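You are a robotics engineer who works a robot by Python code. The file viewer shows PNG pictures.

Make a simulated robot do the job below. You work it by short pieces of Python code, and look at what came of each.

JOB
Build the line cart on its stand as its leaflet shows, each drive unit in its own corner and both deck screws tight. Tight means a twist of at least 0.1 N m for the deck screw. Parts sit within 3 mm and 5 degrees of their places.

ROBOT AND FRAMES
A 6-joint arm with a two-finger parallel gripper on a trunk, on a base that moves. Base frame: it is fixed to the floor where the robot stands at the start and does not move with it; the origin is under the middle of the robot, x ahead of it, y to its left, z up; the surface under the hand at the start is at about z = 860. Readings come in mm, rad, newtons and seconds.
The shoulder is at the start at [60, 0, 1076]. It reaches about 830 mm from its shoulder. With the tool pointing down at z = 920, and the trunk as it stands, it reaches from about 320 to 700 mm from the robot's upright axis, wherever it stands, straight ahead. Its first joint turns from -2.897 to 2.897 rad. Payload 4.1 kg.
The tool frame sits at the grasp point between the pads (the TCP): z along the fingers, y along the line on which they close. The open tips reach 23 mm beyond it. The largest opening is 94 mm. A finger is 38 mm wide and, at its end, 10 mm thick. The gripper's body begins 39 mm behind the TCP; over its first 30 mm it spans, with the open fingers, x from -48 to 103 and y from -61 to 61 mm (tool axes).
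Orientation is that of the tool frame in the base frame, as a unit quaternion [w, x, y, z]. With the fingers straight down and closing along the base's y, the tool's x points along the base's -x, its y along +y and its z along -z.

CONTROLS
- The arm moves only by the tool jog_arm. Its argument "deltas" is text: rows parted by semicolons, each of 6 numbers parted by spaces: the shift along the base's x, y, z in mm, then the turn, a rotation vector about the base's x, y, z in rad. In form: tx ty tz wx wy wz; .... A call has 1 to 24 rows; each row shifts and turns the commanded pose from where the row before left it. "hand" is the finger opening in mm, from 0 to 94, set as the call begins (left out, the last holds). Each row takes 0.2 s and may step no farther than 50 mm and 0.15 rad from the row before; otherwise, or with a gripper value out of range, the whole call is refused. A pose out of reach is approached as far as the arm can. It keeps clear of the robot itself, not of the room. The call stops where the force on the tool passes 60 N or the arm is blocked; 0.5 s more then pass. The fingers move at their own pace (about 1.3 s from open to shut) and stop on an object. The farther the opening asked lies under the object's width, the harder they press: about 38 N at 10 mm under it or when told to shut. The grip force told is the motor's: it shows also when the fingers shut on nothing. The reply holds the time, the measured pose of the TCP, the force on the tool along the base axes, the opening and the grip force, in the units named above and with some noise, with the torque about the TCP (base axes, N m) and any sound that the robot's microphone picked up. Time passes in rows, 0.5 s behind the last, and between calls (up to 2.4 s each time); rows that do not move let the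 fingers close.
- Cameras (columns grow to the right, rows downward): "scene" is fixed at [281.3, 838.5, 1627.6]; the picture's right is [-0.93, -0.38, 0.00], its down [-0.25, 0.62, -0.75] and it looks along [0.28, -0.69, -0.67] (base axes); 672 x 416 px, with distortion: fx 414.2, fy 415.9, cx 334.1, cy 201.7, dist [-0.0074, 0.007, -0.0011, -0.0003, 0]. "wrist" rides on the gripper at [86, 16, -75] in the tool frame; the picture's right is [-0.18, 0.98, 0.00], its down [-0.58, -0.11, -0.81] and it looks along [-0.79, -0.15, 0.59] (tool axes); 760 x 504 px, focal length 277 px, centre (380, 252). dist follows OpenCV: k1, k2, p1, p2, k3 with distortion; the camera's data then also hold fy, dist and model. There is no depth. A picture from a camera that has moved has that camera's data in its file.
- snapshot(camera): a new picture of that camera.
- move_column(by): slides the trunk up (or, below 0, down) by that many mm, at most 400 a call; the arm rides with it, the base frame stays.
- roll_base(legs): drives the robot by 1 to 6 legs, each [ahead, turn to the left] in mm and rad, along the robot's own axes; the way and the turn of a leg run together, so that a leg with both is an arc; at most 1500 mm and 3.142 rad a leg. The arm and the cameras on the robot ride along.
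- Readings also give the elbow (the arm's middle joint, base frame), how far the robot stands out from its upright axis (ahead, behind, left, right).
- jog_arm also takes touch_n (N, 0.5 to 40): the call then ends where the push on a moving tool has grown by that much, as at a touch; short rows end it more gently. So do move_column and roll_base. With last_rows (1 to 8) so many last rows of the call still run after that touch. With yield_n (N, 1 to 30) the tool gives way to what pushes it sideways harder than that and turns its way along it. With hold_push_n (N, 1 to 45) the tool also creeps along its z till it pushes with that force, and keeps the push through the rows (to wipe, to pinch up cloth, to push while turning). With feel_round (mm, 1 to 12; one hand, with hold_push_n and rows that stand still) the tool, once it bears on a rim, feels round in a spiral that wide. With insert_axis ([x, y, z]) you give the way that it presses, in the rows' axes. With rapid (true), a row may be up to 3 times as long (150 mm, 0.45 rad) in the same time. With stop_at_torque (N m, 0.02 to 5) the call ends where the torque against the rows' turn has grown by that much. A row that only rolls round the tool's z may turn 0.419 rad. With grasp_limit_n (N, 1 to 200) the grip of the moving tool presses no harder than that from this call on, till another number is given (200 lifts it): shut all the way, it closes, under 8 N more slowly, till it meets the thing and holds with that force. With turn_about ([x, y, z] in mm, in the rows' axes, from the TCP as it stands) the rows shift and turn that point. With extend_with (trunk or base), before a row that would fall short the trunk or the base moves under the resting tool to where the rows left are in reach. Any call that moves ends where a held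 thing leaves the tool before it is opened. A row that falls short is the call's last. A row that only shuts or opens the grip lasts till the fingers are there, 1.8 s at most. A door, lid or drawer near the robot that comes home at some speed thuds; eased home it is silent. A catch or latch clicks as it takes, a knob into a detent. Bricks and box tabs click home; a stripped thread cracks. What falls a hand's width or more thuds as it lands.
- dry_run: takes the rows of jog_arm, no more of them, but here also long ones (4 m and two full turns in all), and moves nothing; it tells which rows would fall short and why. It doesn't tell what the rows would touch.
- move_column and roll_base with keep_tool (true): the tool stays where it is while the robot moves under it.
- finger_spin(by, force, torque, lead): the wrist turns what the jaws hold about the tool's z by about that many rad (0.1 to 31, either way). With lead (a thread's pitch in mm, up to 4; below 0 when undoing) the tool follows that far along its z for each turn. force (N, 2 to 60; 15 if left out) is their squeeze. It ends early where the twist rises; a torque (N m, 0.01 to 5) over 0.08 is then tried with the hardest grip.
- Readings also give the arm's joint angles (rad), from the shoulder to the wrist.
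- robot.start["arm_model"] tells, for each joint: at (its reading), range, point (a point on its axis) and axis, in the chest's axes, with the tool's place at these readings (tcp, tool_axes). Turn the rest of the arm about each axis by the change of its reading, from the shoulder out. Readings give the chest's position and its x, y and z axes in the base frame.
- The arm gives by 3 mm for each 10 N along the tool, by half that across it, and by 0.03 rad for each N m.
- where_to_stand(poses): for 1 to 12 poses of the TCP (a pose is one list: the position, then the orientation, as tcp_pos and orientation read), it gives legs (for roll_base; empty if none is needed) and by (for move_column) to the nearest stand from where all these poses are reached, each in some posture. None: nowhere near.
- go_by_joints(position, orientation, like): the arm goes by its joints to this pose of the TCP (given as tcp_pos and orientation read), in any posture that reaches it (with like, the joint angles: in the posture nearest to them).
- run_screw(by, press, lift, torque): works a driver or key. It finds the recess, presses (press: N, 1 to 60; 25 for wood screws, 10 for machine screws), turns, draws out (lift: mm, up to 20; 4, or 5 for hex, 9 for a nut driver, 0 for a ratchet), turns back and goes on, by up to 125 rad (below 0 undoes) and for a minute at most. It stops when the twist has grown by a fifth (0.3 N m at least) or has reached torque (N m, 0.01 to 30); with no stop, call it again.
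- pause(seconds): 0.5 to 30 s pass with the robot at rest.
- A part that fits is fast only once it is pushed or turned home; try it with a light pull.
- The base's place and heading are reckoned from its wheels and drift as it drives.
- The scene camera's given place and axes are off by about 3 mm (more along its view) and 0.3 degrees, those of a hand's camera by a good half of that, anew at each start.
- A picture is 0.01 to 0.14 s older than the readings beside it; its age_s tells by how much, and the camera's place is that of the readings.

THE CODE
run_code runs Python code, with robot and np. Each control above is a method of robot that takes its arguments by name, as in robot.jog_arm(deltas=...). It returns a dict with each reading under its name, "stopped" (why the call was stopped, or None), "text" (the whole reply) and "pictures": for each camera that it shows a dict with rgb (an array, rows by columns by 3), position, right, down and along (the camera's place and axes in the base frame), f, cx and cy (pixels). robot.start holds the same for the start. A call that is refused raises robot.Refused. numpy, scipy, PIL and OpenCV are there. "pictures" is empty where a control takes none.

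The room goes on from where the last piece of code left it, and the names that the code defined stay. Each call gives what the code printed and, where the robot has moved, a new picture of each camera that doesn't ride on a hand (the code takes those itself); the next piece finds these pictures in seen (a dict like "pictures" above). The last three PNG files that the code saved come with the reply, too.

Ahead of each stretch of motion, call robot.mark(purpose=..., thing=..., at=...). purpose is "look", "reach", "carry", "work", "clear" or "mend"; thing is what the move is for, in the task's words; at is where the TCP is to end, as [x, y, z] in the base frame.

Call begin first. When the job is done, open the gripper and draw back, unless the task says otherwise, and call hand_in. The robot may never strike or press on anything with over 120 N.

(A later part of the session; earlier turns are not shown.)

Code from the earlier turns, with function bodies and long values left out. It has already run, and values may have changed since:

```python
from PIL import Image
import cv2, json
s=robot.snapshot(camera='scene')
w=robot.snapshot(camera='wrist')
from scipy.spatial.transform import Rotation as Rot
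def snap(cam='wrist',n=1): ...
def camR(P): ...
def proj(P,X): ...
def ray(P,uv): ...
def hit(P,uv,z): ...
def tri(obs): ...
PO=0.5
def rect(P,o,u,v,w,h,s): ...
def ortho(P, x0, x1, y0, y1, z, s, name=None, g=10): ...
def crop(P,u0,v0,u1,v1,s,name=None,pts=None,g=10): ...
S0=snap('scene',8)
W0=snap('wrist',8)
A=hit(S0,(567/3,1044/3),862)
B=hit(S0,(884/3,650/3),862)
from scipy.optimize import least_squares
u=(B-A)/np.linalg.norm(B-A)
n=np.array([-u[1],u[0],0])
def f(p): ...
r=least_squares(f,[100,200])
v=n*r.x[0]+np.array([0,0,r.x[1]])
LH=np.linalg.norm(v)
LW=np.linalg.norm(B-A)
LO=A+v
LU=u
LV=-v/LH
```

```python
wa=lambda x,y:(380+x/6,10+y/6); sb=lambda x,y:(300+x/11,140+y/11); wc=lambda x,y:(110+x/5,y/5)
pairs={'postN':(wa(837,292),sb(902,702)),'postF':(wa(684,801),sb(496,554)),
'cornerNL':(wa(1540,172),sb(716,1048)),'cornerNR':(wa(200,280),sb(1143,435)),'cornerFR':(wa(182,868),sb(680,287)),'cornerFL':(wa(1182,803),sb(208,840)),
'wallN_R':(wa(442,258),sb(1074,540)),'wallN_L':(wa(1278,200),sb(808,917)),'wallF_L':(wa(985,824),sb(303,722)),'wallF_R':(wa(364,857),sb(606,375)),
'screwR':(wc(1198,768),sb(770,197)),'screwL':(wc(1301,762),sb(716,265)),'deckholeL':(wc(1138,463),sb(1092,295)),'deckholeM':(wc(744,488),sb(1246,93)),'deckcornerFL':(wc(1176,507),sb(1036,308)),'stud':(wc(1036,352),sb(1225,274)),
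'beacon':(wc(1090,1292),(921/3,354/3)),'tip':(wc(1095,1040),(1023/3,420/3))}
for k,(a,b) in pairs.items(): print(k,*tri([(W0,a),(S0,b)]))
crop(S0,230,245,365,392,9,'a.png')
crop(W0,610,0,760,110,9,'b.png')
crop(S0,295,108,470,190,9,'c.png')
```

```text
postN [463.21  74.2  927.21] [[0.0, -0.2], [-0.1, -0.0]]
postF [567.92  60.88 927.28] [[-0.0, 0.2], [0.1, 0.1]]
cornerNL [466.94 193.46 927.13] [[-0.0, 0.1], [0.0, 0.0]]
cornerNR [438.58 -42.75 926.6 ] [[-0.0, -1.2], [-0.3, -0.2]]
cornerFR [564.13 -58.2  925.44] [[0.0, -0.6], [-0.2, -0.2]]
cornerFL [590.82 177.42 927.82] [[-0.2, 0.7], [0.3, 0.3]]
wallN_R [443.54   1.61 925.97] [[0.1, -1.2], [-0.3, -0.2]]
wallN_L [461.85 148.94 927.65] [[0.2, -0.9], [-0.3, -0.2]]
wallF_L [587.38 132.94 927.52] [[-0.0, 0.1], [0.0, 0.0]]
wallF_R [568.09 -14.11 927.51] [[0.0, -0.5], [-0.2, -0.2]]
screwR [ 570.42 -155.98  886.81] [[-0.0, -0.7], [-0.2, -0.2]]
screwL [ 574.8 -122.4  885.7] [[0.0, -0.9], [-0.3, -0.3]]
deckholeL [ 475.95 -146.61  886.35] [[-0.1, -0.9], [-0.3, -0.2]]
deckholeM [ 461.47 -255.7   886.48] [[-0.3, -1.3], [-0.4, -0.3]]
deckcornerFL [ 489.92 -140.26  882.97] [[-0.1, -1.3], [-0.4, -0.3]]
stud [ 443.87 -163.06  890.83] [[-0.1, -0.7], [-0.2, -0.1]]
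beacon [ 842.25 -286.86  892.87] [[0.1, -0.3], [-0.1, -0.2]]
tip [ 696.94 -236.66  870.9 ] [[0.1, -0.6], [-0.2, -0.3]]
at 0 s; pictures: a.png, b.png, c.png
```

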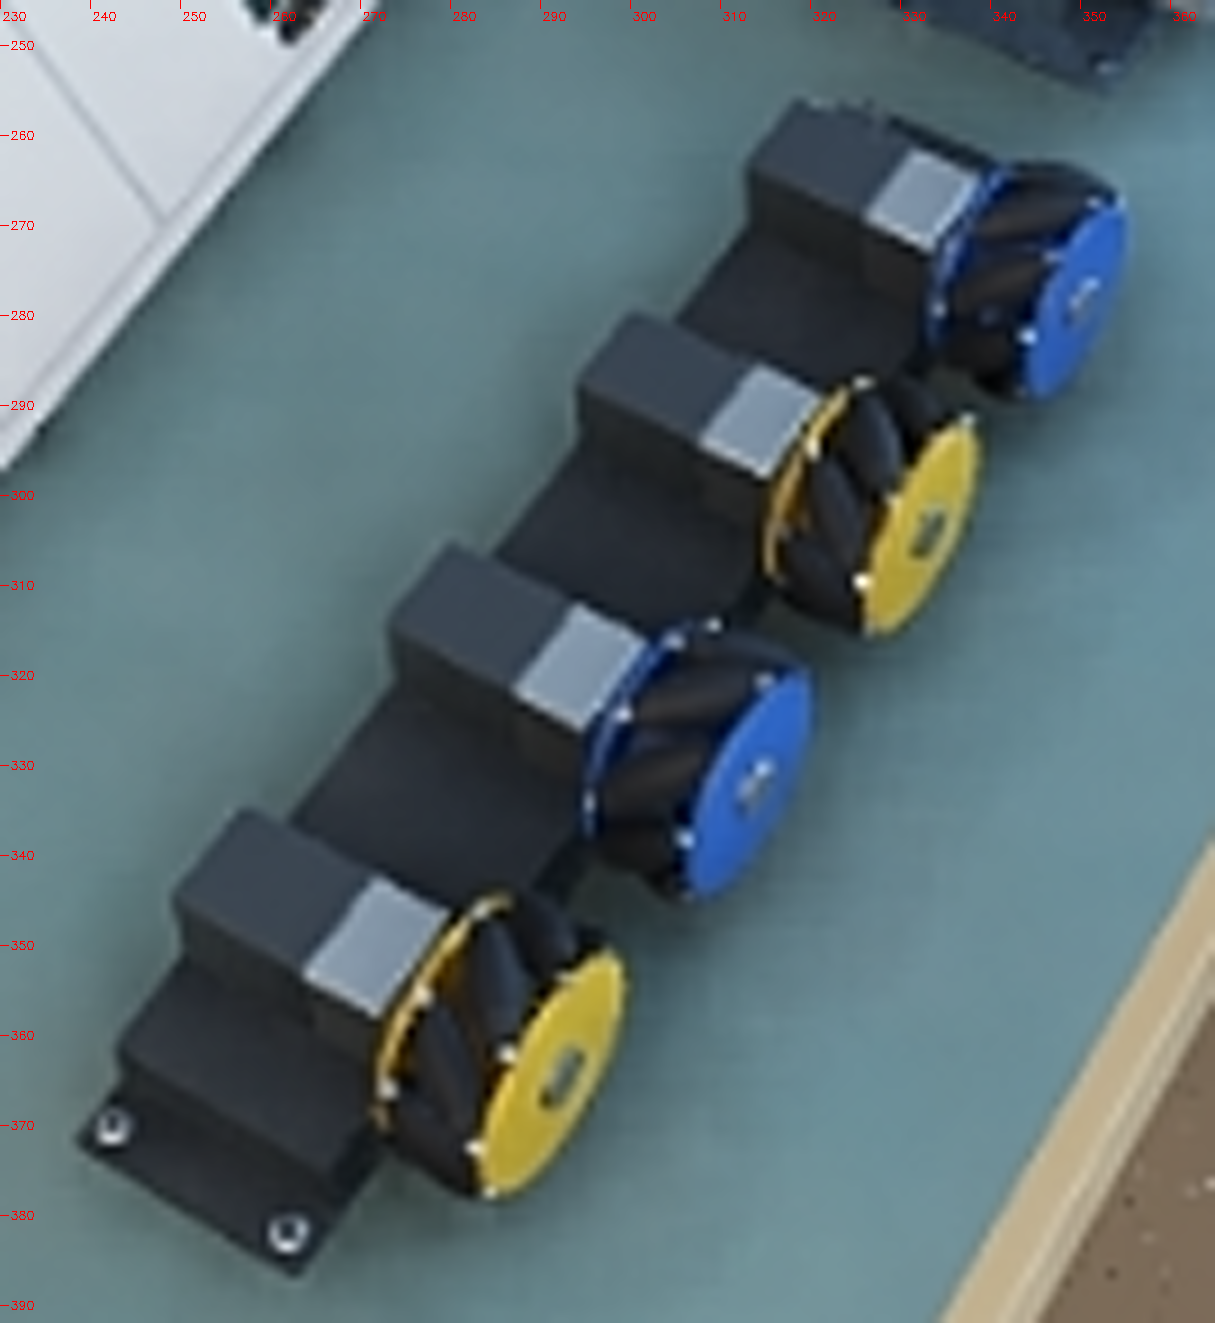

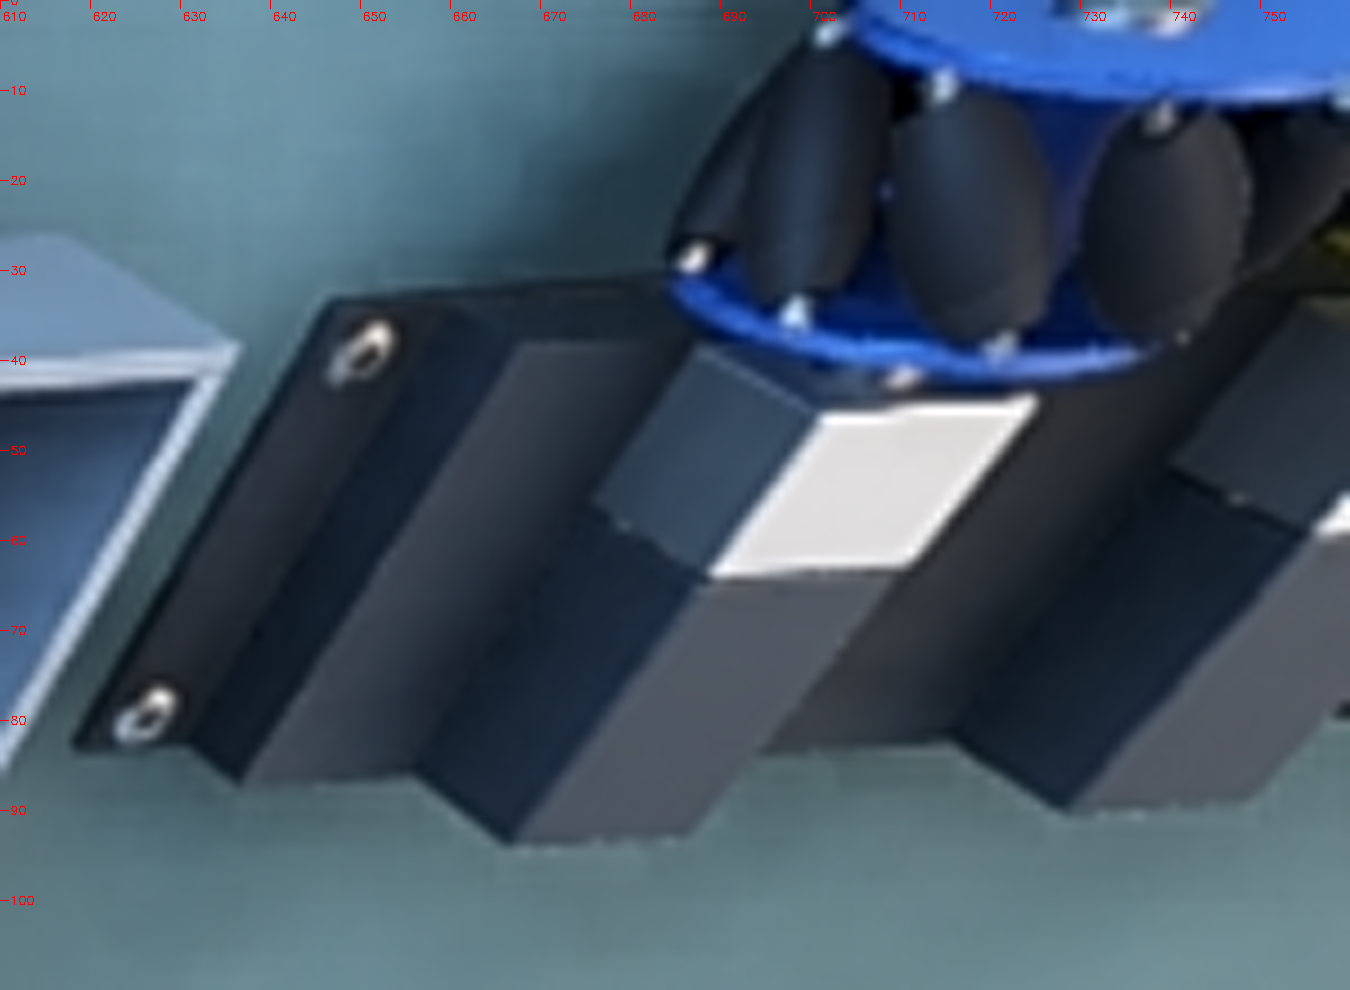

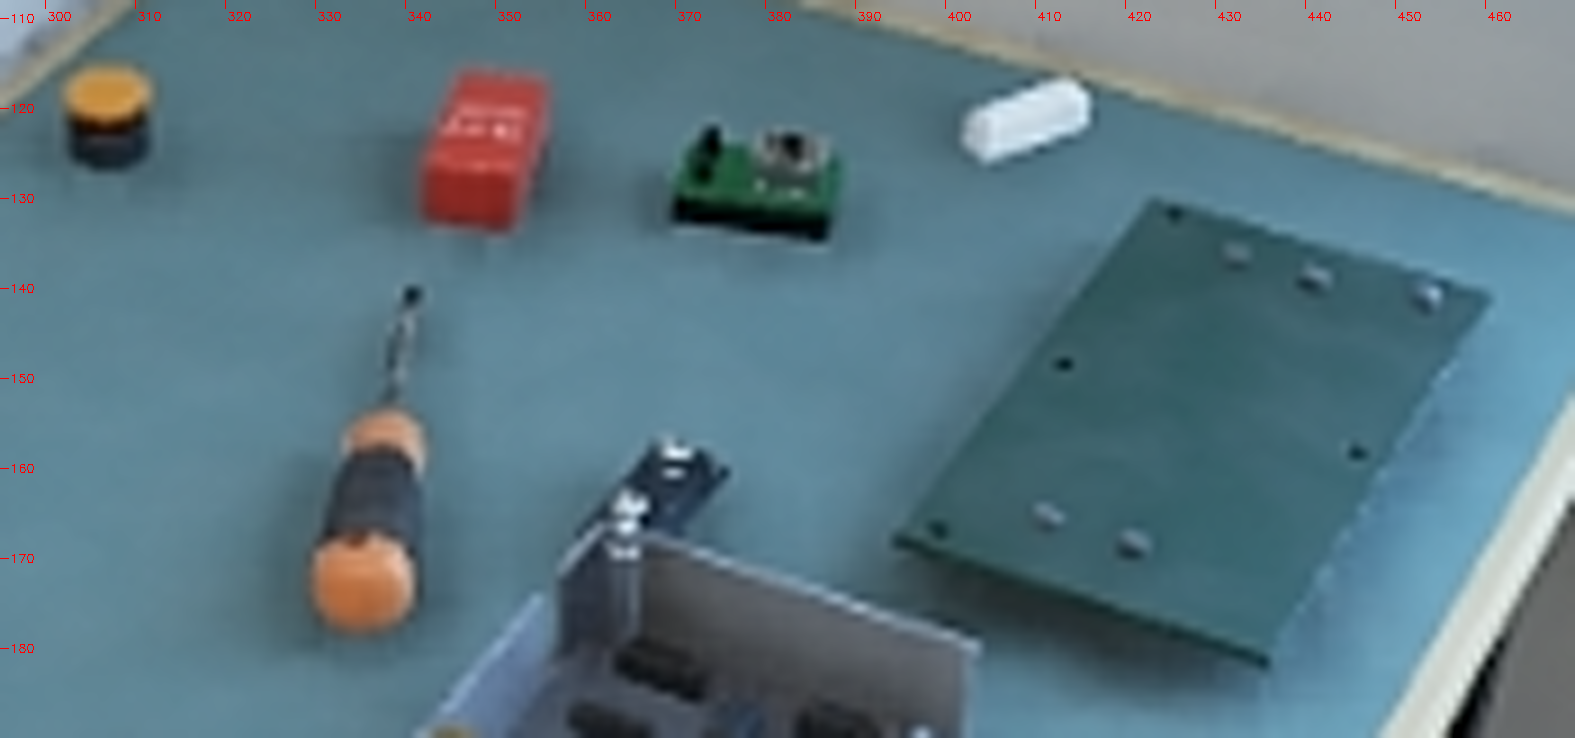

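```python
R0=np.diag([-1.,1,-1])
def Rt(yaw,pitch=0,roll=0):
    # yaw about z; pitch>0 points the fingers forward (away from camera side)
    return Rot.from_euler('z',yaw).as_matrix()@Rot.from_euler('y',-pitch).as_matrix()@R0@Rot.from_euler('z',roll).as_matrix()
def Q(R): q=Rot.from_matrix(R).as_quat(); return [float(q[3]),float(q[0]),float(q[1]),float(q[2])]
def RQ(q): return Rot.from_quat([q[1],q[2],q[3],q[0]]).as_matrix()
wb=lambda x,y:(610+x/9,y/9); sa=lambda x,y:(230+x/9,245+y/9)
for k,(a,b) in {'g1':(wb(708,577),sa(913,150)),'g2':(wb(908,567),sa(864,218)),'g3':(wb(1040,397),sa(932,250)),'g4':(wb(822,414),sa(981,177)),'m1':(wb(508,848),sa(795,99)),'m2':(wb(690,836),sa(744,167)),'n1':(wb(1063,813),sa(632,312)),'n2':(wb(1250,796),sa(574,387)),'nb':(wb(757,753),sa(676,316))}.items(): print(k,*tri([(W0,a),(S0,b)]))
for nm,pts in {'b1':[(913,150),(864,218),(932,250),(981,177),(795,99),(744,167)],'y1':[(755,364),(699,442),(768,476),(822,397),(632,312),(574,387)],'b2':[(578,603),(513,691),(585,729),(648,638),(451,540),(386,626)],'y2':[(376,877),(301,977),(377,1017),(449,916),(245,807),(171,902)]}.items():
    print(nm,[hit(S0,sa(*p),908)[:2].round(1).tolist() for p in pts])
Y=-0.122
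P_={'y2':[565,530,915,*Q(Rt(Y))],'y2r':[565,530,915,*Q(Rt(Y+np.pi))],'b2':[555,450,915,*Q(Rt(Y))],'bat':[705,-325,890,*Q(Rt(0.25))],'board':[600,-350,890,*Q(Rt(0.2))],'beacon':[842,-287,890,*Q(Rt(-.3))],'beacon40':[842,-287,890,*Q(Rt(-.3,.7))],'lamp':[685,68,890,*Q(Rt(1.3))]}
for k,p in P_.items(): print(k,robot.where_to_stand(poses=[p])['text'])
```

```text
g1 [514.97 281.78 908.28] [[-0.2, 0.4], [0.1, 0.1]]
g2 [517.94 306.49 908.84] [[-0.1, 0.1], [0.0, 0.0]]
g3 [499.12 308.91 908.43] [[0.0, -0.1], [-0.0, -0.0]]
g4 [496.38 283.25 908.29] [[-0.0, 0.1], [0.0, 0.0]]
m1 [549.12 277.54 908.08] [[-0.1, 0.2], [0.1, 0.1]]
m2 [552.07 302.36 907.92] [[-0.1, 0.2], [0.1, 0.1]]
n1 [558.54 352.94 907.62] [[-0.1, 0.2], [0.1, 0.1]]
n2 [561.42 377.77 907.29] [[-0.3, 0.5], [0.2, 0.2]]
nb [558.42 331.08 879.56] [[-0.2, 0.4], [0.2, 0.1]]
b1 [[515.4, 281.4], [518.3, 305.8], [499.2, 308.6], [496.5, 283.0], [549.4, 277.4], [552.2, 302.3]]
y1 [[525.1, 355.8], [528.0, 380.9], [509.3, 383.4], [506.6, 358.5], [558.6, 353.1], [561.8, 378.0]]
b2 [[534.8, 430.4], [538.1, 455.8], [519.3, 458.2], [516.4, 432.5], [568.8, 426.4], [571.7, 451.8]]
y2 [[544.5, 506.3], [548.0, 531.9], [529.4, 533.6], [526.2, 508.3], [578.2, 502.5], [581.5, 527.6]]
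y2 legs: [[0.0, 1.25], [237.2, 0.0], [0.0, -1.25]]
by: 0.0
y2r legs: [[0.0, 1.25], [237.2, 0.0], [0.0, -1.25]]
by: 0.0
b2 legs: [[0.0, 1.107], [167.7, 0.0], [0.0, -1.107]]
by: 0.0
bat legs: [[0.0, -0.321], [237.2, 0.0], [0.0, 0.321]]
by: -200.0
board legs: [[0.0, -1.107], [167.7, 0.0], [0.0, 1.107]]
by: 0.0
beacon legs: [[0.0, -0.588], [270.4, 0.0], [0.0, 0.588]]
by: -200.0
beacon40 legs: [[0.0, -0.321], [237.2, 0.0], [0.0, 0.321]]
by: -200.0
lamp legs: [[150.0, 0.0]]
by: -100.0
at 0 s; pictures: scene
```

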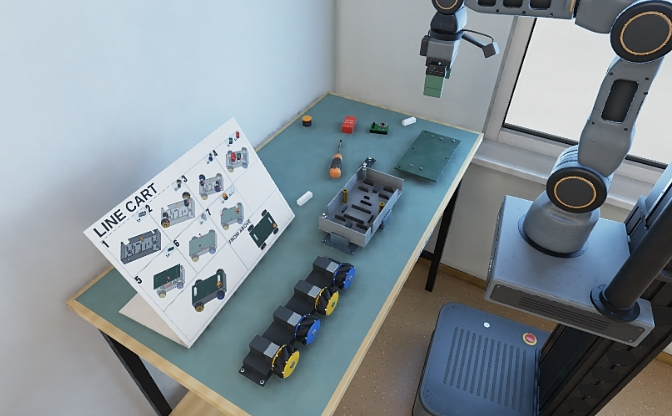

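```python
d=ray(S0,(1677/3,700/3));o=S0['position']
for z in (800,820,840,860): print(z,hit(S0,(1672/3,700/3),z),hit(S0,(1519/3,588/3),z),hit(S0,(1467/3,843/3),z),hit(S0,(1950/3,985/3),z))
for z in (740,760,780): print('boxbottom',hit(S0,(1455/3,897/3),z))
print('leg foot',hit(S0,(1287/3,872/3),0))
for z in (150,200,250,300): print(z,'bar',hit(S0,(1295/3,765/3),z),hit(S0,(1262/3,752/3),z),'shelf',hit(S0,(575/3,1172/3),z),hit(S0,(510/3,1245/3),z),hit(S0,(700/3,1245/3),z),'base',hit(S0,(1315/3,940/3),z),hit(S0,(1255/3,1170/3),z))
print('edge',hit(S0,(1447/3,402/3),860),hit(S0,(985/3,1245/3),860))
print('wall',hit(S0,(1330/3,818/3),0),hit(S0,(1455/3,868/3),0))
crop(S0,380,180,672,416,5,'a.png',g=20)
crop(S0,60,280,330,416,5,'b.png',g=20)
```

```text
800 [   9.99 -131.42  800.  ] [ 155.35 -241.74  800.  ] [165.85 107.56 800.  ] [-184.3   106.47  800.  ]
820 [  16.54 -107.98  820.  ] [ 158.4  -215.63  820.  ] [168.64 125.23 820.  ] [-173.04  124.16  820.  ]
840 [ 23.1  -84.54 840.  ] [ 161.44 -189.53  840.  ] [171.43 142.89 840.  ] [-161.79  141.85  840.  ]
860 [ 29.66 -61.1  860.  ] [ 164.48 -163.42  860.  ] [174.22 160.55 860.  ] [-150.54  159.54  860.  ]
boxbottom [160.1  116.82 740.  ]
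boxbottom [162.83 133.08 760.  ]
boxbottom [165.56 149.34 780.  ]
leg foot [ 312.45 -432.65    0.  ]
150 bar [ 342.56 -520.03  150.  ] [ 396.63 -526.99  150.  ] shelf [995.49 428.89 150.  ] [1013.13  525.12  150.  ] [813.54 443.28 150.  ] base [ 248.98 -218.3   150.  ] [250.32 121.63 150.  ]
200 bar [ 340.49 -474.06  200.  ] [ 392.73 -480.78  200.  ] shelf [971.32 442.75 200.  ] [988.36 535.72 200.  ] [795.53 456.65 200.  ] base [ 250.07 -182.53  200.  ] [251.36 145.89 200.  ]
250 bar [ 338.41 -428.09  250.  ] [ 388.83 -434.58  250.  ] shelf [947.15 456.61 250.  ] [963.6  546.33 250.  ] [777.52 470.02 250.  ] base [ 251.17 -146.77  250.  ] [252.41 170.15 250.  ]
300 bar [ 336.34 -382.12  300.  ] [ 384.93 -388.37  300.  ] shelf [922.99 470.47 300.  ] [938.83 556.93 300.  ] [759.51 483.4  300.  ] base [ 252.26 -111.01  300.  ] [253.46 194.41 300.  ]
edge [ 269.51 -466.73  860.  ] [402.2  569.51 860.  ]
wall [ 270.38 -566.12    0.  ] [  66.05 -541.17    0.  ]
at 0 s; pictures: a.png, b.png
```

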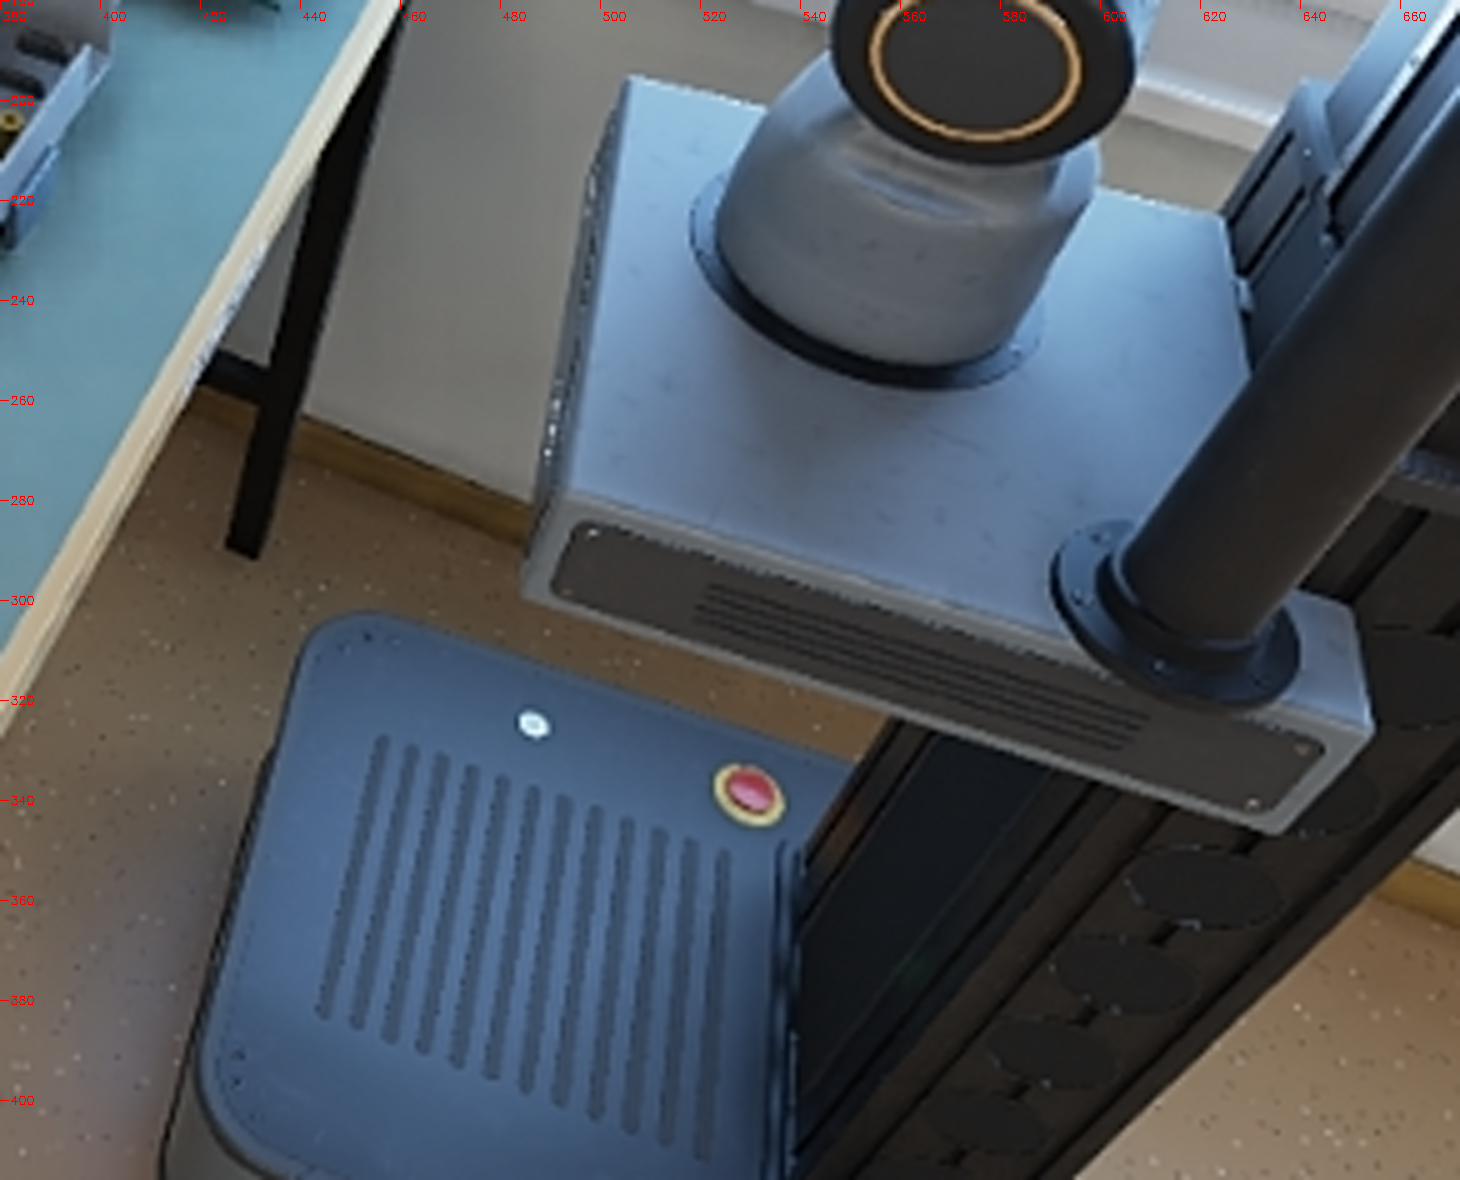

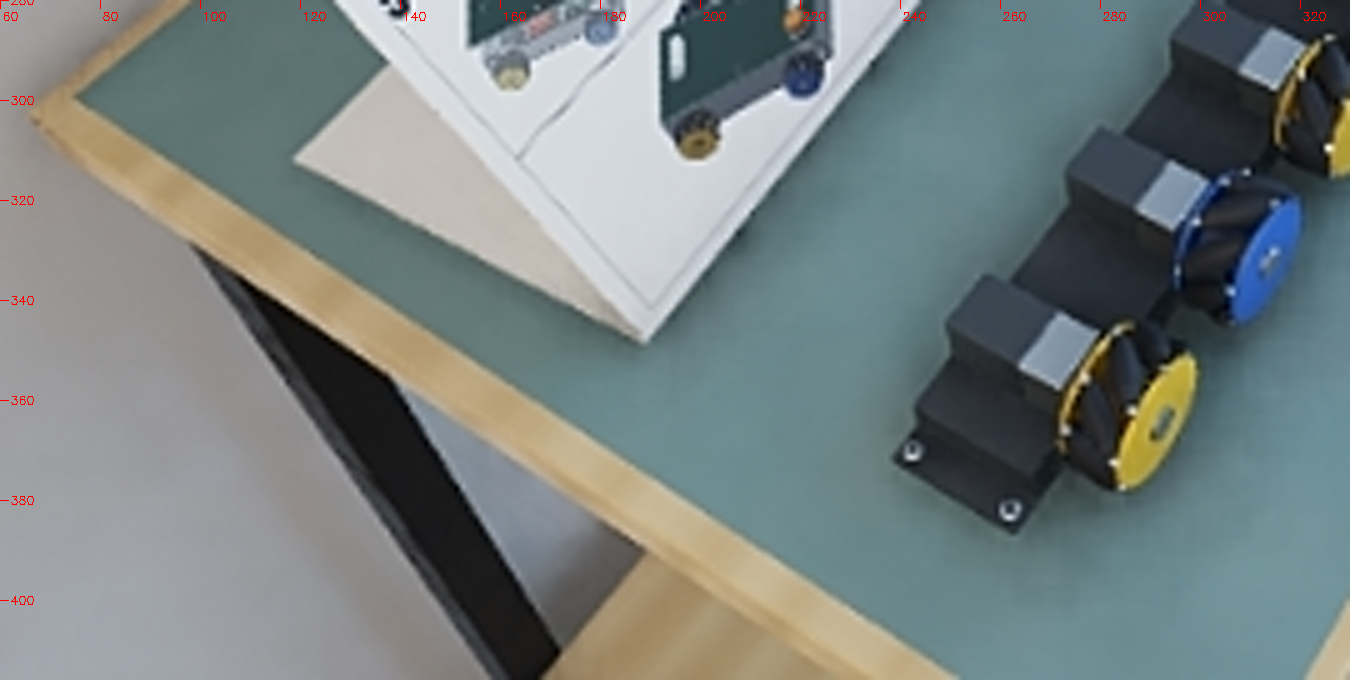

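```python
AM=robot.start['arm_model']
def fk(q):
    R=np.eye(3);t=np.zeros(3)
    for i in range(7):
        a=np.array(AM['axis'][i]);p=np.array(AM['point'][i])
        if not a.any(): continue
        Ri=Rot.from_rotvec(a/np.linalg.norm(a)*(q[i]-AM['at'][i])).as_matrix()
        t=t+R@(p-Ri@p);R=R@Ri
    return R@np.array(AM['tcp'])+t, R@np.array(AM['tool_axes']).T
def ik(p,R,q0,chest):
    idx=[0,1,3,4,5,6]
    def f(x):
        q=np.zeros(7);q[idx]=x;pp,RR=fk(q)
        return np.r_[pp+chest-p,200*Rot.from_matrix(RR@R.T).as_rotvec()]
    r=least_squares(f,np.array(q0)[idx]);q=np.zeros(7);q[idx]=r.x;return q,np.linalg.norm(r.fun)
ch=np.array([120,0,1075.6])
for k,p,R,j7 in [('y2',[553,518,912],Rt(Y),.8),('y2up',[553,518,970],Rt(Y),.8),('y2r',[553,518,912],Rt(Y+np.pi),-2),('y1r',[533,368,912],Rt(Y+np.pi),-2),('FLr',[555,145,930],Rt(Y+np.pi),-2),('FR',[535,-18,930],Rt(Y),0),('NR',[475,-10,930],Rt(Y),0),('NRup',[475,-10,1030],Rt(Y),0),('bat',[705,-325,890],Rt(.25-np.pi/2),.8),('beacon',[842,-287,890],Rt(-.4,.55),0),('deckL',[420,-145,908],Rt(Y),0)]:
    print(k,*ik(np.array(p),R,[0,.5,0,1.2,0,1.4,j7],ch))
cur=robot.start
def fmt(rows): return '; '.join(' '.join('%.4f'%v for v in r) for r in rows)
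def dry(p,R):
    d=np.r_[np.array(p)-cur['tcp_pos'],Rot.from_matrix(R@RQ(cur['orientation']).T).as_rotvec()]
    return robot.dry_run(deltas=fmt([d]))['text']
print(dry([553-120,518,912],Rt(Y)));print(dry([553-110,518,912],Rt(Y)));print(dry([553-120,518,970],Rt(Y)));print(dry([842-120,-287,890],Rt(-.4,.55)))
```

```text
y2 [-0.95  1.21  0.    0.65 -0.    1.28  1.07] 2.8841460809482957e-13
y2up [-0.95  1.16  0.    0.59  0.    1.4   1.07] 4.3608734189588096e-13
y2r [-0.95  1.21  0.    0.65 -0.    1.28 -2.07] 3.132957265889333e-12
y1r [-0.81  0.72  0.    1.57 -0.    0.84 -2.21] 2.800298934318195e-13
FLr [-0.37  0.42  0.    2.04 -0.    0.68 -2.65] 1.2044981948378193e-13
FR [ 0.05  0.32  0.    2.21 -0.    0.62  0.07] 2.6548352059659035e-13
NR [ 0.03  0.18  0.    2.42 -0.    0.54  0.09] 1.9226699699108703e-13
NRup [ 0.03 -0.08  0.    2.33 -0.    0.89  0.09] 3.076987650957284e-13
bat [ 0.55  1.12  0.    0.89 -0.    1.13  0.77] 2.368353605599829e-13
beacon [ 0.41  1.23  0.    0.76  0.01  0.6  -0.02] 1.681665542993398e-13
deckL [ 0.54  0.21  0.    2.48 -0.    0.45 -0.42] 3.6036115774045518e-12
every row is in reach
every row is in reach
every row is in reach
every row is in reach
at 0 s; pictures: scene
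```

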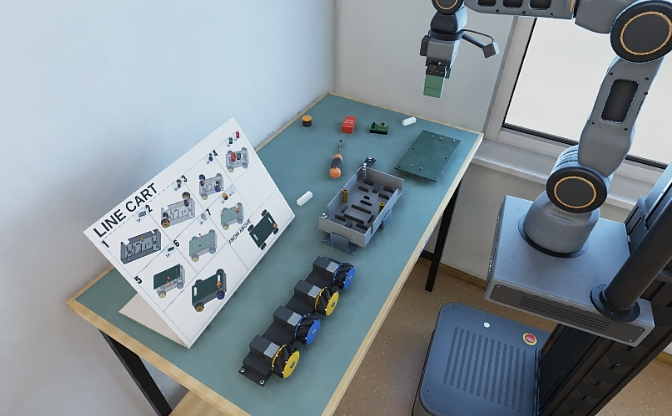

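```python
def rd(r):
    global cur
    cur=r
    R=RQ(r['orientation']);e=Rot.from_matrix(R@R0.T).as_euler('ZYX')
    print('t',r['t'],'p',r['tcp_pos'],'ypr',e.round(3).tolist(),'F',r['contact_force'],'M',r['moment'],'gap',r['finger_gap'],r['gripper_force'],'stop',r['stopped'])
    known=('t:','tcp_pos','orientation','contact_force','moment','finger_gap','gripper_force','joint angles','elbow','trunk travel','robot x','stands out','chest')
    ex=[l for l in r['text'].split('\n') if not l.startswith(known)]
    if ex: print('   >>',' | '.join(ex))
    return r
robot.mark(purpose='reach',thing='yellow drive unit',at=[553,518,912])
r=rd(robot.roll_base(legs=[[112,0]]));print(r['text'])
W1=snap('wrist',6);print(W1['position'])
crop(W1,0,0,760,400,2.4,'a.png',g=50);
```

```text
t 1.4 p [516.6, -72.4, 1212.9] ypr [0.0, 0.002, 0.002] F [0.5, 0.1, 0.3] M [0.01, 0.0, -0.01] gap 94.4 0.0 stop None
t: 1.4
tcp_pos: [516.6, -72.4, 1212.9]
orientation: [-0.001, 0.0, 1.0, 0.001]
contact_force: [0.5, 0.1, 0.3]
moment: [0.01, 0.0, -0.01]
finger_gap: 94.4
gripper_force: 0.0
joint angles: [0.211, -0.079, 0.0, 1.758, 0.0, 1.463, -0.211]
elbow: [186.5, -0.9, 1391.9]
trunk travel left (down, up): [-506.0, 84.0]
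robot x, y, heading: [112.0, 1.9, -0.005]
stands out: [451.0, 255.0, 272.0, 268.0]
chest position: [115.1, -0.9, 1076.5]
chest axes: [[1.0, 0.0015, -0.0004], [-0.0015, 1.0, 0.0], [0.0004, 0.0, 1.0]]
[ 428.9  -56.9 1285.8]
at 1 s; pictures: scene, a.png
```

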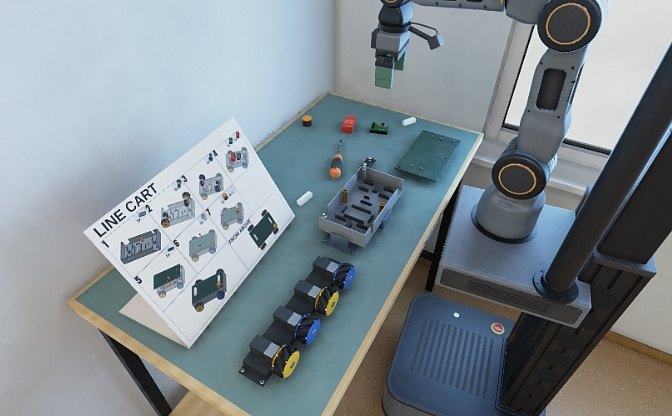

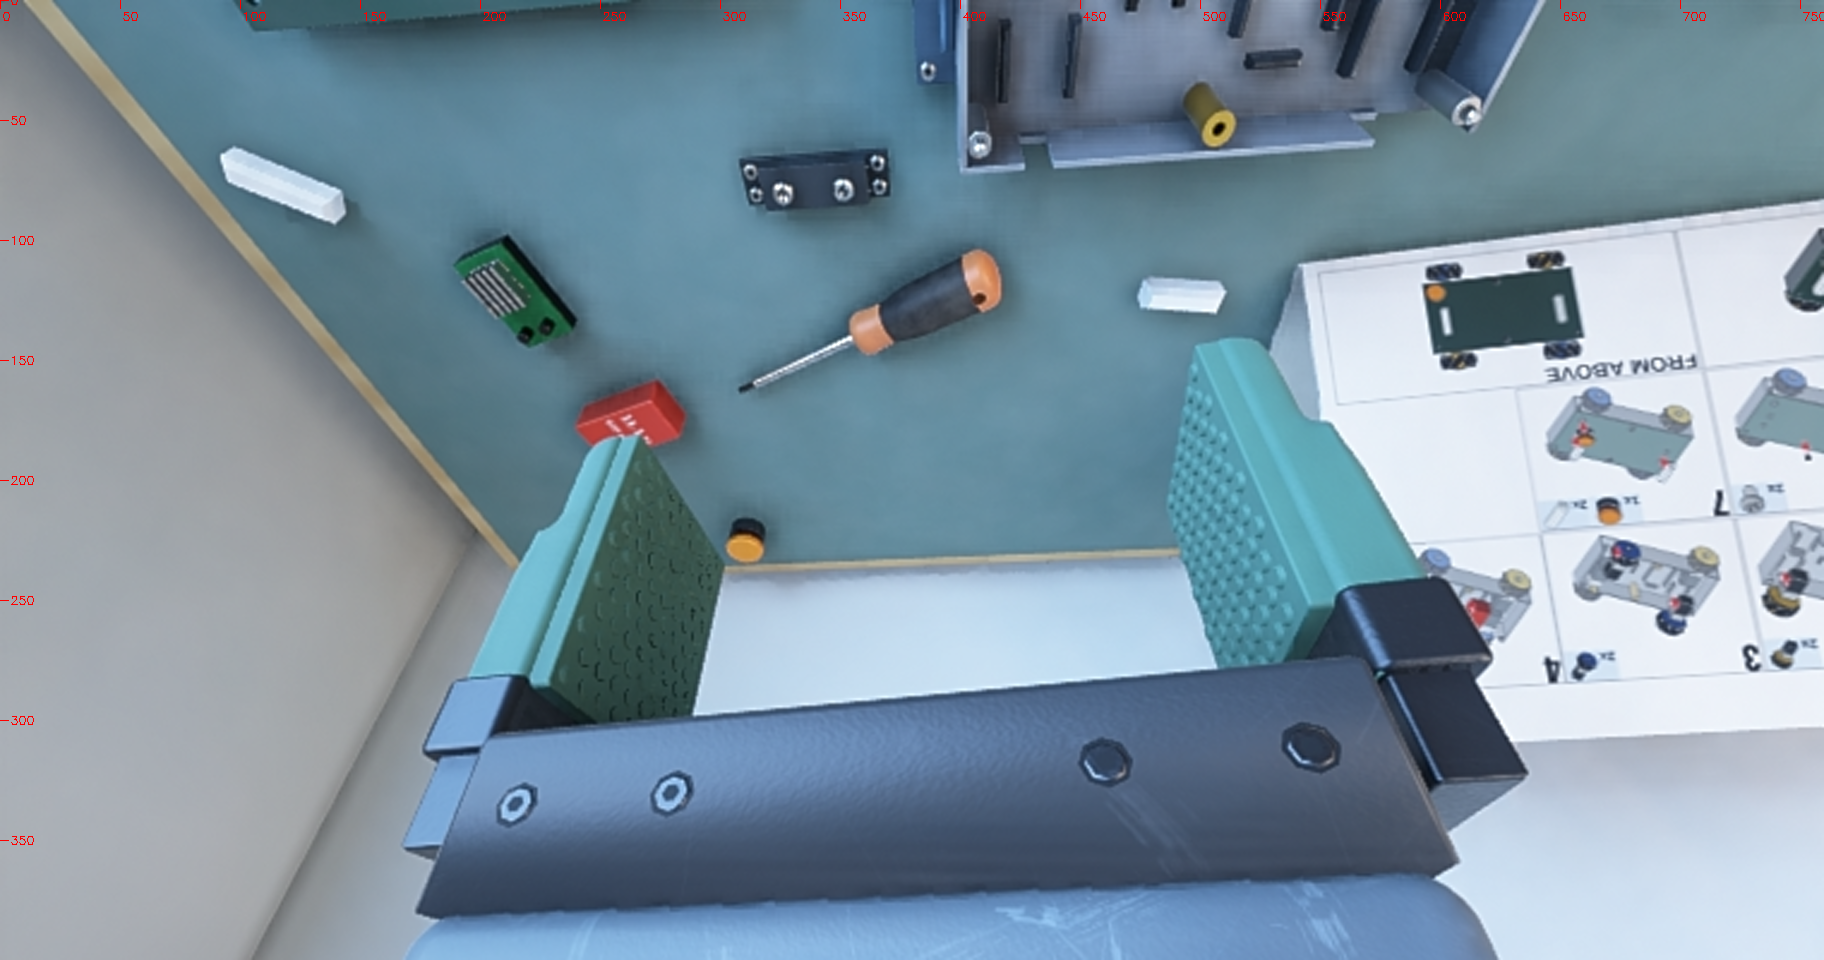

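```python
rs=[robot.snapshot(camera='wrist') for _ in range(6)]
print(rs[0].keys())
for r in rs: p=r['pictures']['wrist'];print(p['position'],np.array(p['along'])*1000,np.array(p['right'])*1000)
# camera in tool frame
Rc=camR(W0)@RQ(robot.start['orientation']); print(np.round(Rc*1000))
WT={'position':np.array([86,16,-75.]),'right':Rc[0],'down':Rc[1],'along':Rc[2],'f':277.2,'cx':380,'cy':252,'rgb':W1['rgb']}
print(RQ(robot.start['orientation']).T@(W0['position']-robot.start['tcp_pos']),RQ(cur['orientation']).T@(W1['position']-cur['tcp_pos']))
pts=[[x,s*y,z] for s in(1,-1) for x in (19,-19) for y,z in ((47.2,23),(57.2,23),(47.2,0),(47.2,-23))]
crop(WT,160,160,320,370,6,'a.png',pts=pts,g=20);crop(WT,470,120,650,340,6,'b.png',pts=pts,g=20);
```

```text
dict_keys(['stopped', 'text', 'taken', 'pictures'])
[ 428.9  -56.9 1285.8] [ 791.8 -147.3 -592.8] [183.9 983.    1.3]
[ 428.9  -56.9 1285.8] [ 791.8 -147.3 -592.8] [183.9 983.    1.3]
[ 428.9  -56.9 1285.8] [ 791.8 -147.3 -592.8] [183.9 983.    1.3]
[ 428.9  -56.9 1285.8] [ 791.8 -147.3 -592.8] [183.9 983.    1.3]
[ 428.9  -56.9 1285.8] [ 791.8 -147.3 -592.8] [183.9 983.    1.3]
[ 428.9  -56.9 1285.8] [ 791.8 -147.3 -592.8] [183.9 983.    1.3]
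[[-182.  983.    2.]
 [-582. -106. -806.]
 [-792. -148.  592.]]
[ 88.33  17.07 -74.77] [ 87.85  15.65 -72.69]
at 1 s; pictures: a.png, b.png
```

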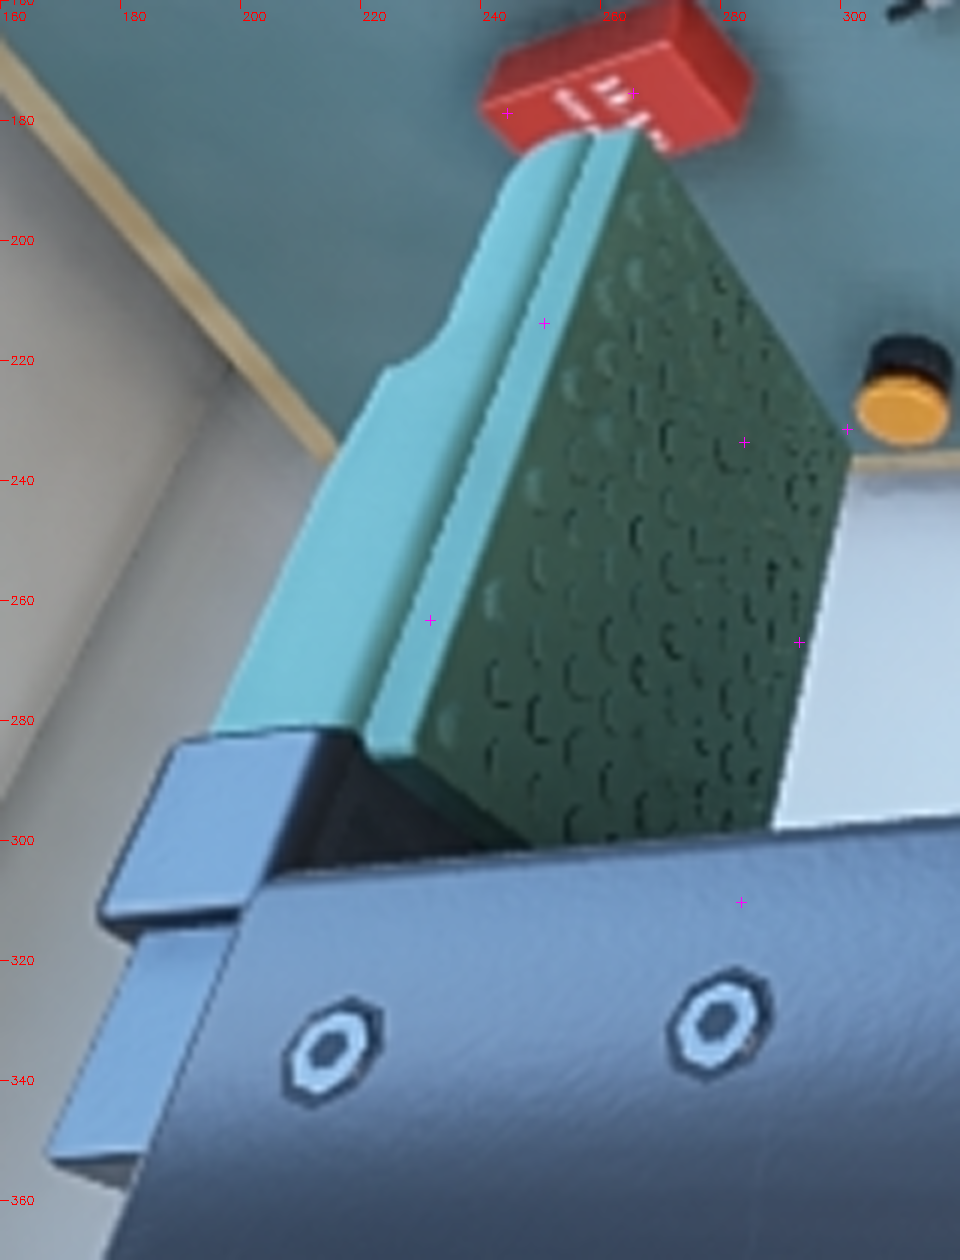

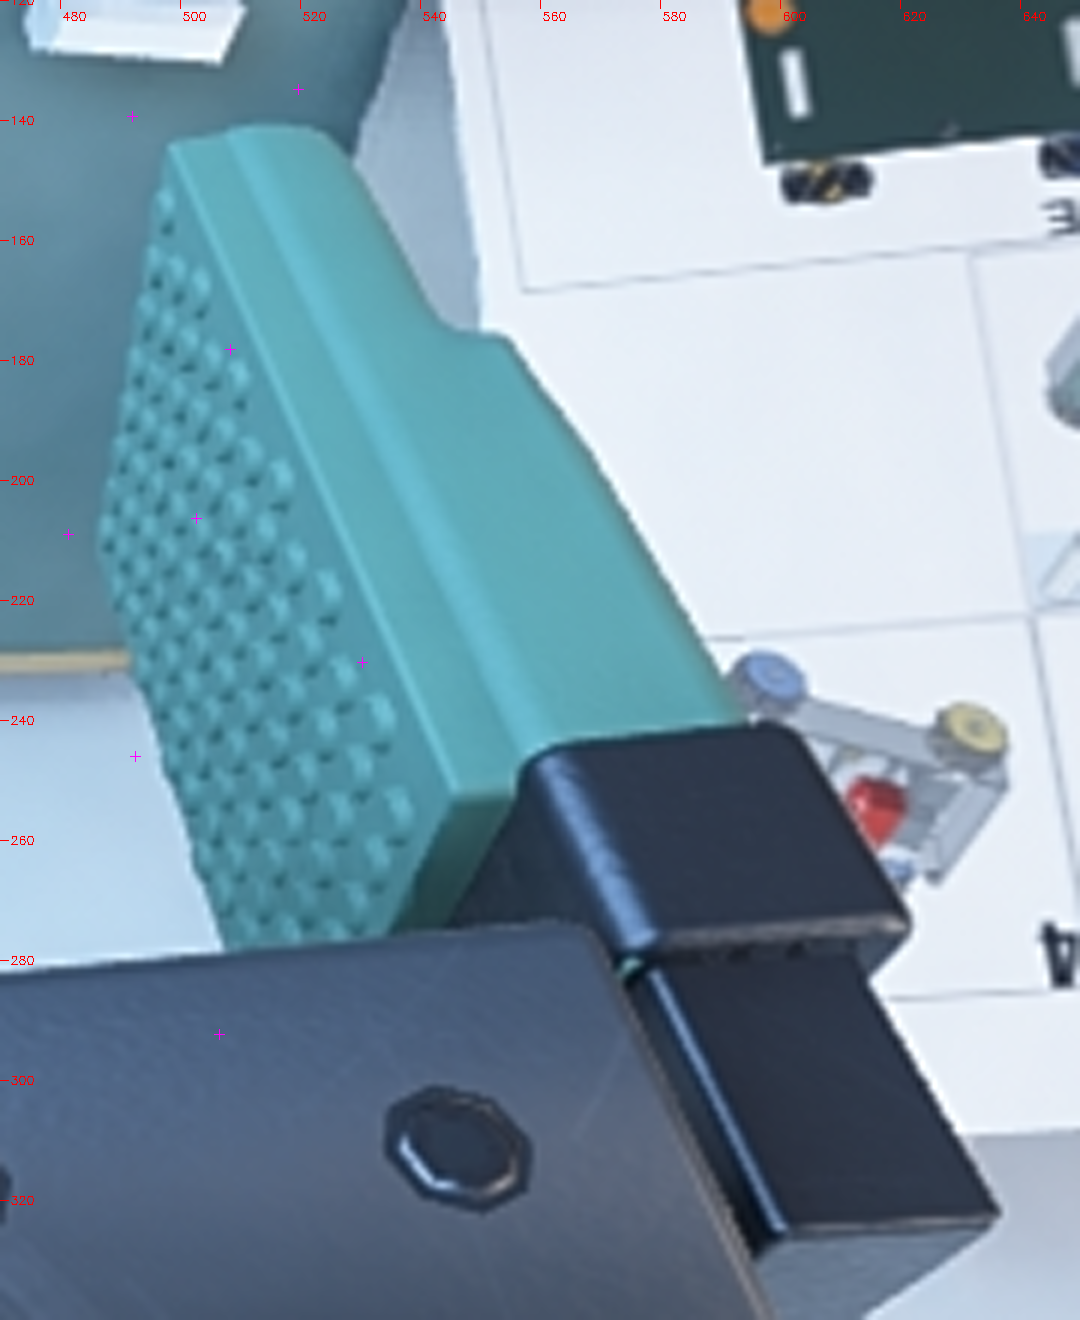

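```python
obs=np.array([(266.2,181.2),(301.8,235.3),(229,286.2),(498,144),(486.3,211.3),(545.8,252.8)])
Rn=Rot.from_euler('z',0).as_matrix()
def camT(p,w=np.zeros(3)):
    M=Rc@Rot.from_rotvec(w).as_matrix()
    return {'position':np.array(p),'right':M[0],'down':M[1],'along':M[2],'f':277.2,'cx':380,'cy':252}
def f(x):
    hw,zb,g=x[6:9]
    pts=np.array([[hw,-g,23],[-hw,-g,23],[hw,-g,zb],[hw,g,23],[-hw,g,23],[hw,g,zb]])
    return np.r_[(proj(camT(x[:3],x[3:6]),pts)-obs).ravel()/.5,x[3:6]/.003,(hw-19)/.3,(g-47.2)/.3]
r=least_squares(f,[86,16,-75,0,0,0,19,-25,47.2]);print(r.x,r.x[3:6]*1000,r.fun)
C=camT(r.x[:3],r.x[3:6])
def hx(C,uv,x): d=ray(C,uv);return C['position']+d*(x-C['position'][0])/d[0]
for nm,uv in dict(tipout=(470+335/6,120+135/6),step0=(470+440/6,120+320/6),step1=(470+505/6,120+337/6),top=(470+750/6,120+722/6),blk=(470+795/6,120+725/6),blk2=(470+912/6,120+918/6),blk3=(470+1000/6,120+1215/6)).items(): print(nm,hx(C,uv,18.5))
```

```text
[ 86.19  14.48 -71.84   0.     0.    -0.    18.48 -28.04  47.4 ] [ 4.47  2.67 -2.58] [ 0.98 -0.02  0.15 -0.01 -0.72 -0.78 -0.3  -0.28 -0.19  0.91  0.24  0.37  1.49  0.89 -0.86 -1.75  0.68]
tipout [18.5  56.82 21.08]
step0 [18.5  57.    3.23]
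step1 [18.5  59.62  1.16]
top [ 18.5   60.46 -25.66]
blk [ 18.5   62.1  -26.07]
blk2 [ 18.5   62.08 -36.11]
blk3 [ 18.5   59.18 -48.54]
at 1 s; pictures: none, as the robot has not moved
```

```python
from scipy.spatial.transform import Slerp
cmd=[np.array([516.0,-73.3,1212.0]),R0.copy()]
LOG=[]
def plan(wps,v=45,w=0.145,blend=30,ease=True):
    P=[cmd[0]]+[np.array(p,float) for p,_ in wps];Rs=[cmd[1]]
    for _,R in wps: Rs.append(Rs[-1] if R is None else R)
    # dense path in (pos, waypoint parameter)
    N=len(P);K=[np.r_[P[i],i] for i in range(N)];pts=[K[0]]
    def line(a,b): return [a+(b-a)*t for t in np.linspace(0,1,60)[1:]]
    for i in range(1,N-1):
        la=np.linalg.norm(P[i]-P[i-1]);lb=np.linalg.norm(P[i+1]-P[i]);b=blend[i-1] if np.ndim(blend) else blend
        a=K[i]+(K[i-1]-K[i])*min(.5,b/max(la,1e-6));c=K[i]+(K[i+1]-K[i])*min(.5,b/max(lb,1e-6))
        pts+=line(pts[-1],a);pts+=[(1-t)**2*a+2*t*(1-t)*K[i]+t*t*c for t in np.linspace(0,1,30)[1:]]
    pts+=line(pts[-1],K[-1]);pts=np.array(pts)
    sl=Slerp(range(N),Rot.from_matrix(np.array(Rs)));RR=sl(np.clip(pts[:,3],0,N-1))
    c=np.maximum(np.linalg.norm(np.diff(pts[:,:3],axis=0),axis=1)/v,(RR[1:]*RR[:-1].inv()).magnitude()/w)+1e-9
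    s=np.r_[0,np.cumsum(c)];T=s[-1];n=max(1,int(np.ceil(T)))
    while True:
        wt=np.ones(n)
        if ease and n>=3: wt[0]=wt[-1]=.5
        if wt.sum()>=T: break
        n+=1
    ss=np.r_[0,np.cumsum(wt)]/wt.sum()*T
    X=np.stack([np.interp(ss,s,pts[:,k]) for k in range(4)],1);RX=sl(np.clip(X[:,3],0,N-1))
    return np.c_[np.diff(X[:,:3],axis=0),(RX[1:]*RX[:-1].inv()).as_rotvec()],P[-1],Rs[-1]
def go(wps,hand=None,v=45,w=0.145,blend=30,still=0,pre=0,ease=True,**kw):
    rows,p,R=plan(wps,v,w,blend,ease)
    rows=np.r_[np.zeros((pre,6)),rows,np.zeros((still,6))]
    for i in range(0,len(rows),24):
        a=dict(kw)
        if hand is not None and i==0: a['hand']=hand
        r=robot.jog_arm(deltas=fmt(rows[i:i+24]),**a)
        if r['stopped']: break
    rd(r)
    if r['stopped']: cmd[0]=np.array(r['tcp_pos'],float);cmd[1]=RQ(r['orientation'])
    else: cmd[0]=p;cmd[1]=R
    print('   rows',len(rows),'meas-cmd',np.array(r['tcp_pos'])-cmd[0])
    LOG.append((cmd[0].copy(),cmd[1].copy(),r));return r
def hold(n=1,**kw):
    r=rd(robot.jog_arm(deltas=fmt(np.zeros((n,6))),**kw));LOG.append((cmd[0].copy(),cmd[1].copy(),r));return r
V={}
def look(name,n=5,show=True):
    P=snap('wrist',n);P['tcp']=np.array(cur['tcp_pos']);P['R']=RQ(cur['orientation']);P['cmd']=(cmd[0].copy(),cmd[1].copy());P['q']=cur['joint angles'];P['chest']=np.array(cur['chest position']);V[name]=P
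    print('   cam in tool',P['R'].T@(P['position']-P['tcp']),'vs cmd',cmd[1].T@(P['position']-cmd[0]),'chest',P['chest'])
    if show: crop(P,0,0,760,360,2.4,'look.png',g=50)
    return P
robot.mark(purpose='reach',thing='yellow drive unit',at=[553,518,912])
r=go([([472,60,1080],Rt(Y))]);print(r['pictures'].keys())
look('c1');
```

```text
t 3.2 p [471.3, 60.3, 1081.1] ypr [-0.12, 0.0, 0.002] F [-0.1, -0.4, -0.5] M [0.0, -0.05, 0.01] gap 94.4 0.0 stop None
   >> joints allow a turn about the tool's z of: [2.618, -3.316]
   rows 6 meas-cmd [-0.7  0.3  1.1]
dict_keys([])
   cam in tool [ 86.21  16.64 -72.96] vs cmd [ 86.96  16.54 -74.1 ] chest [ 113.7   -0.5 1075.8]
at 3 s; pictures: scene, look.png
```

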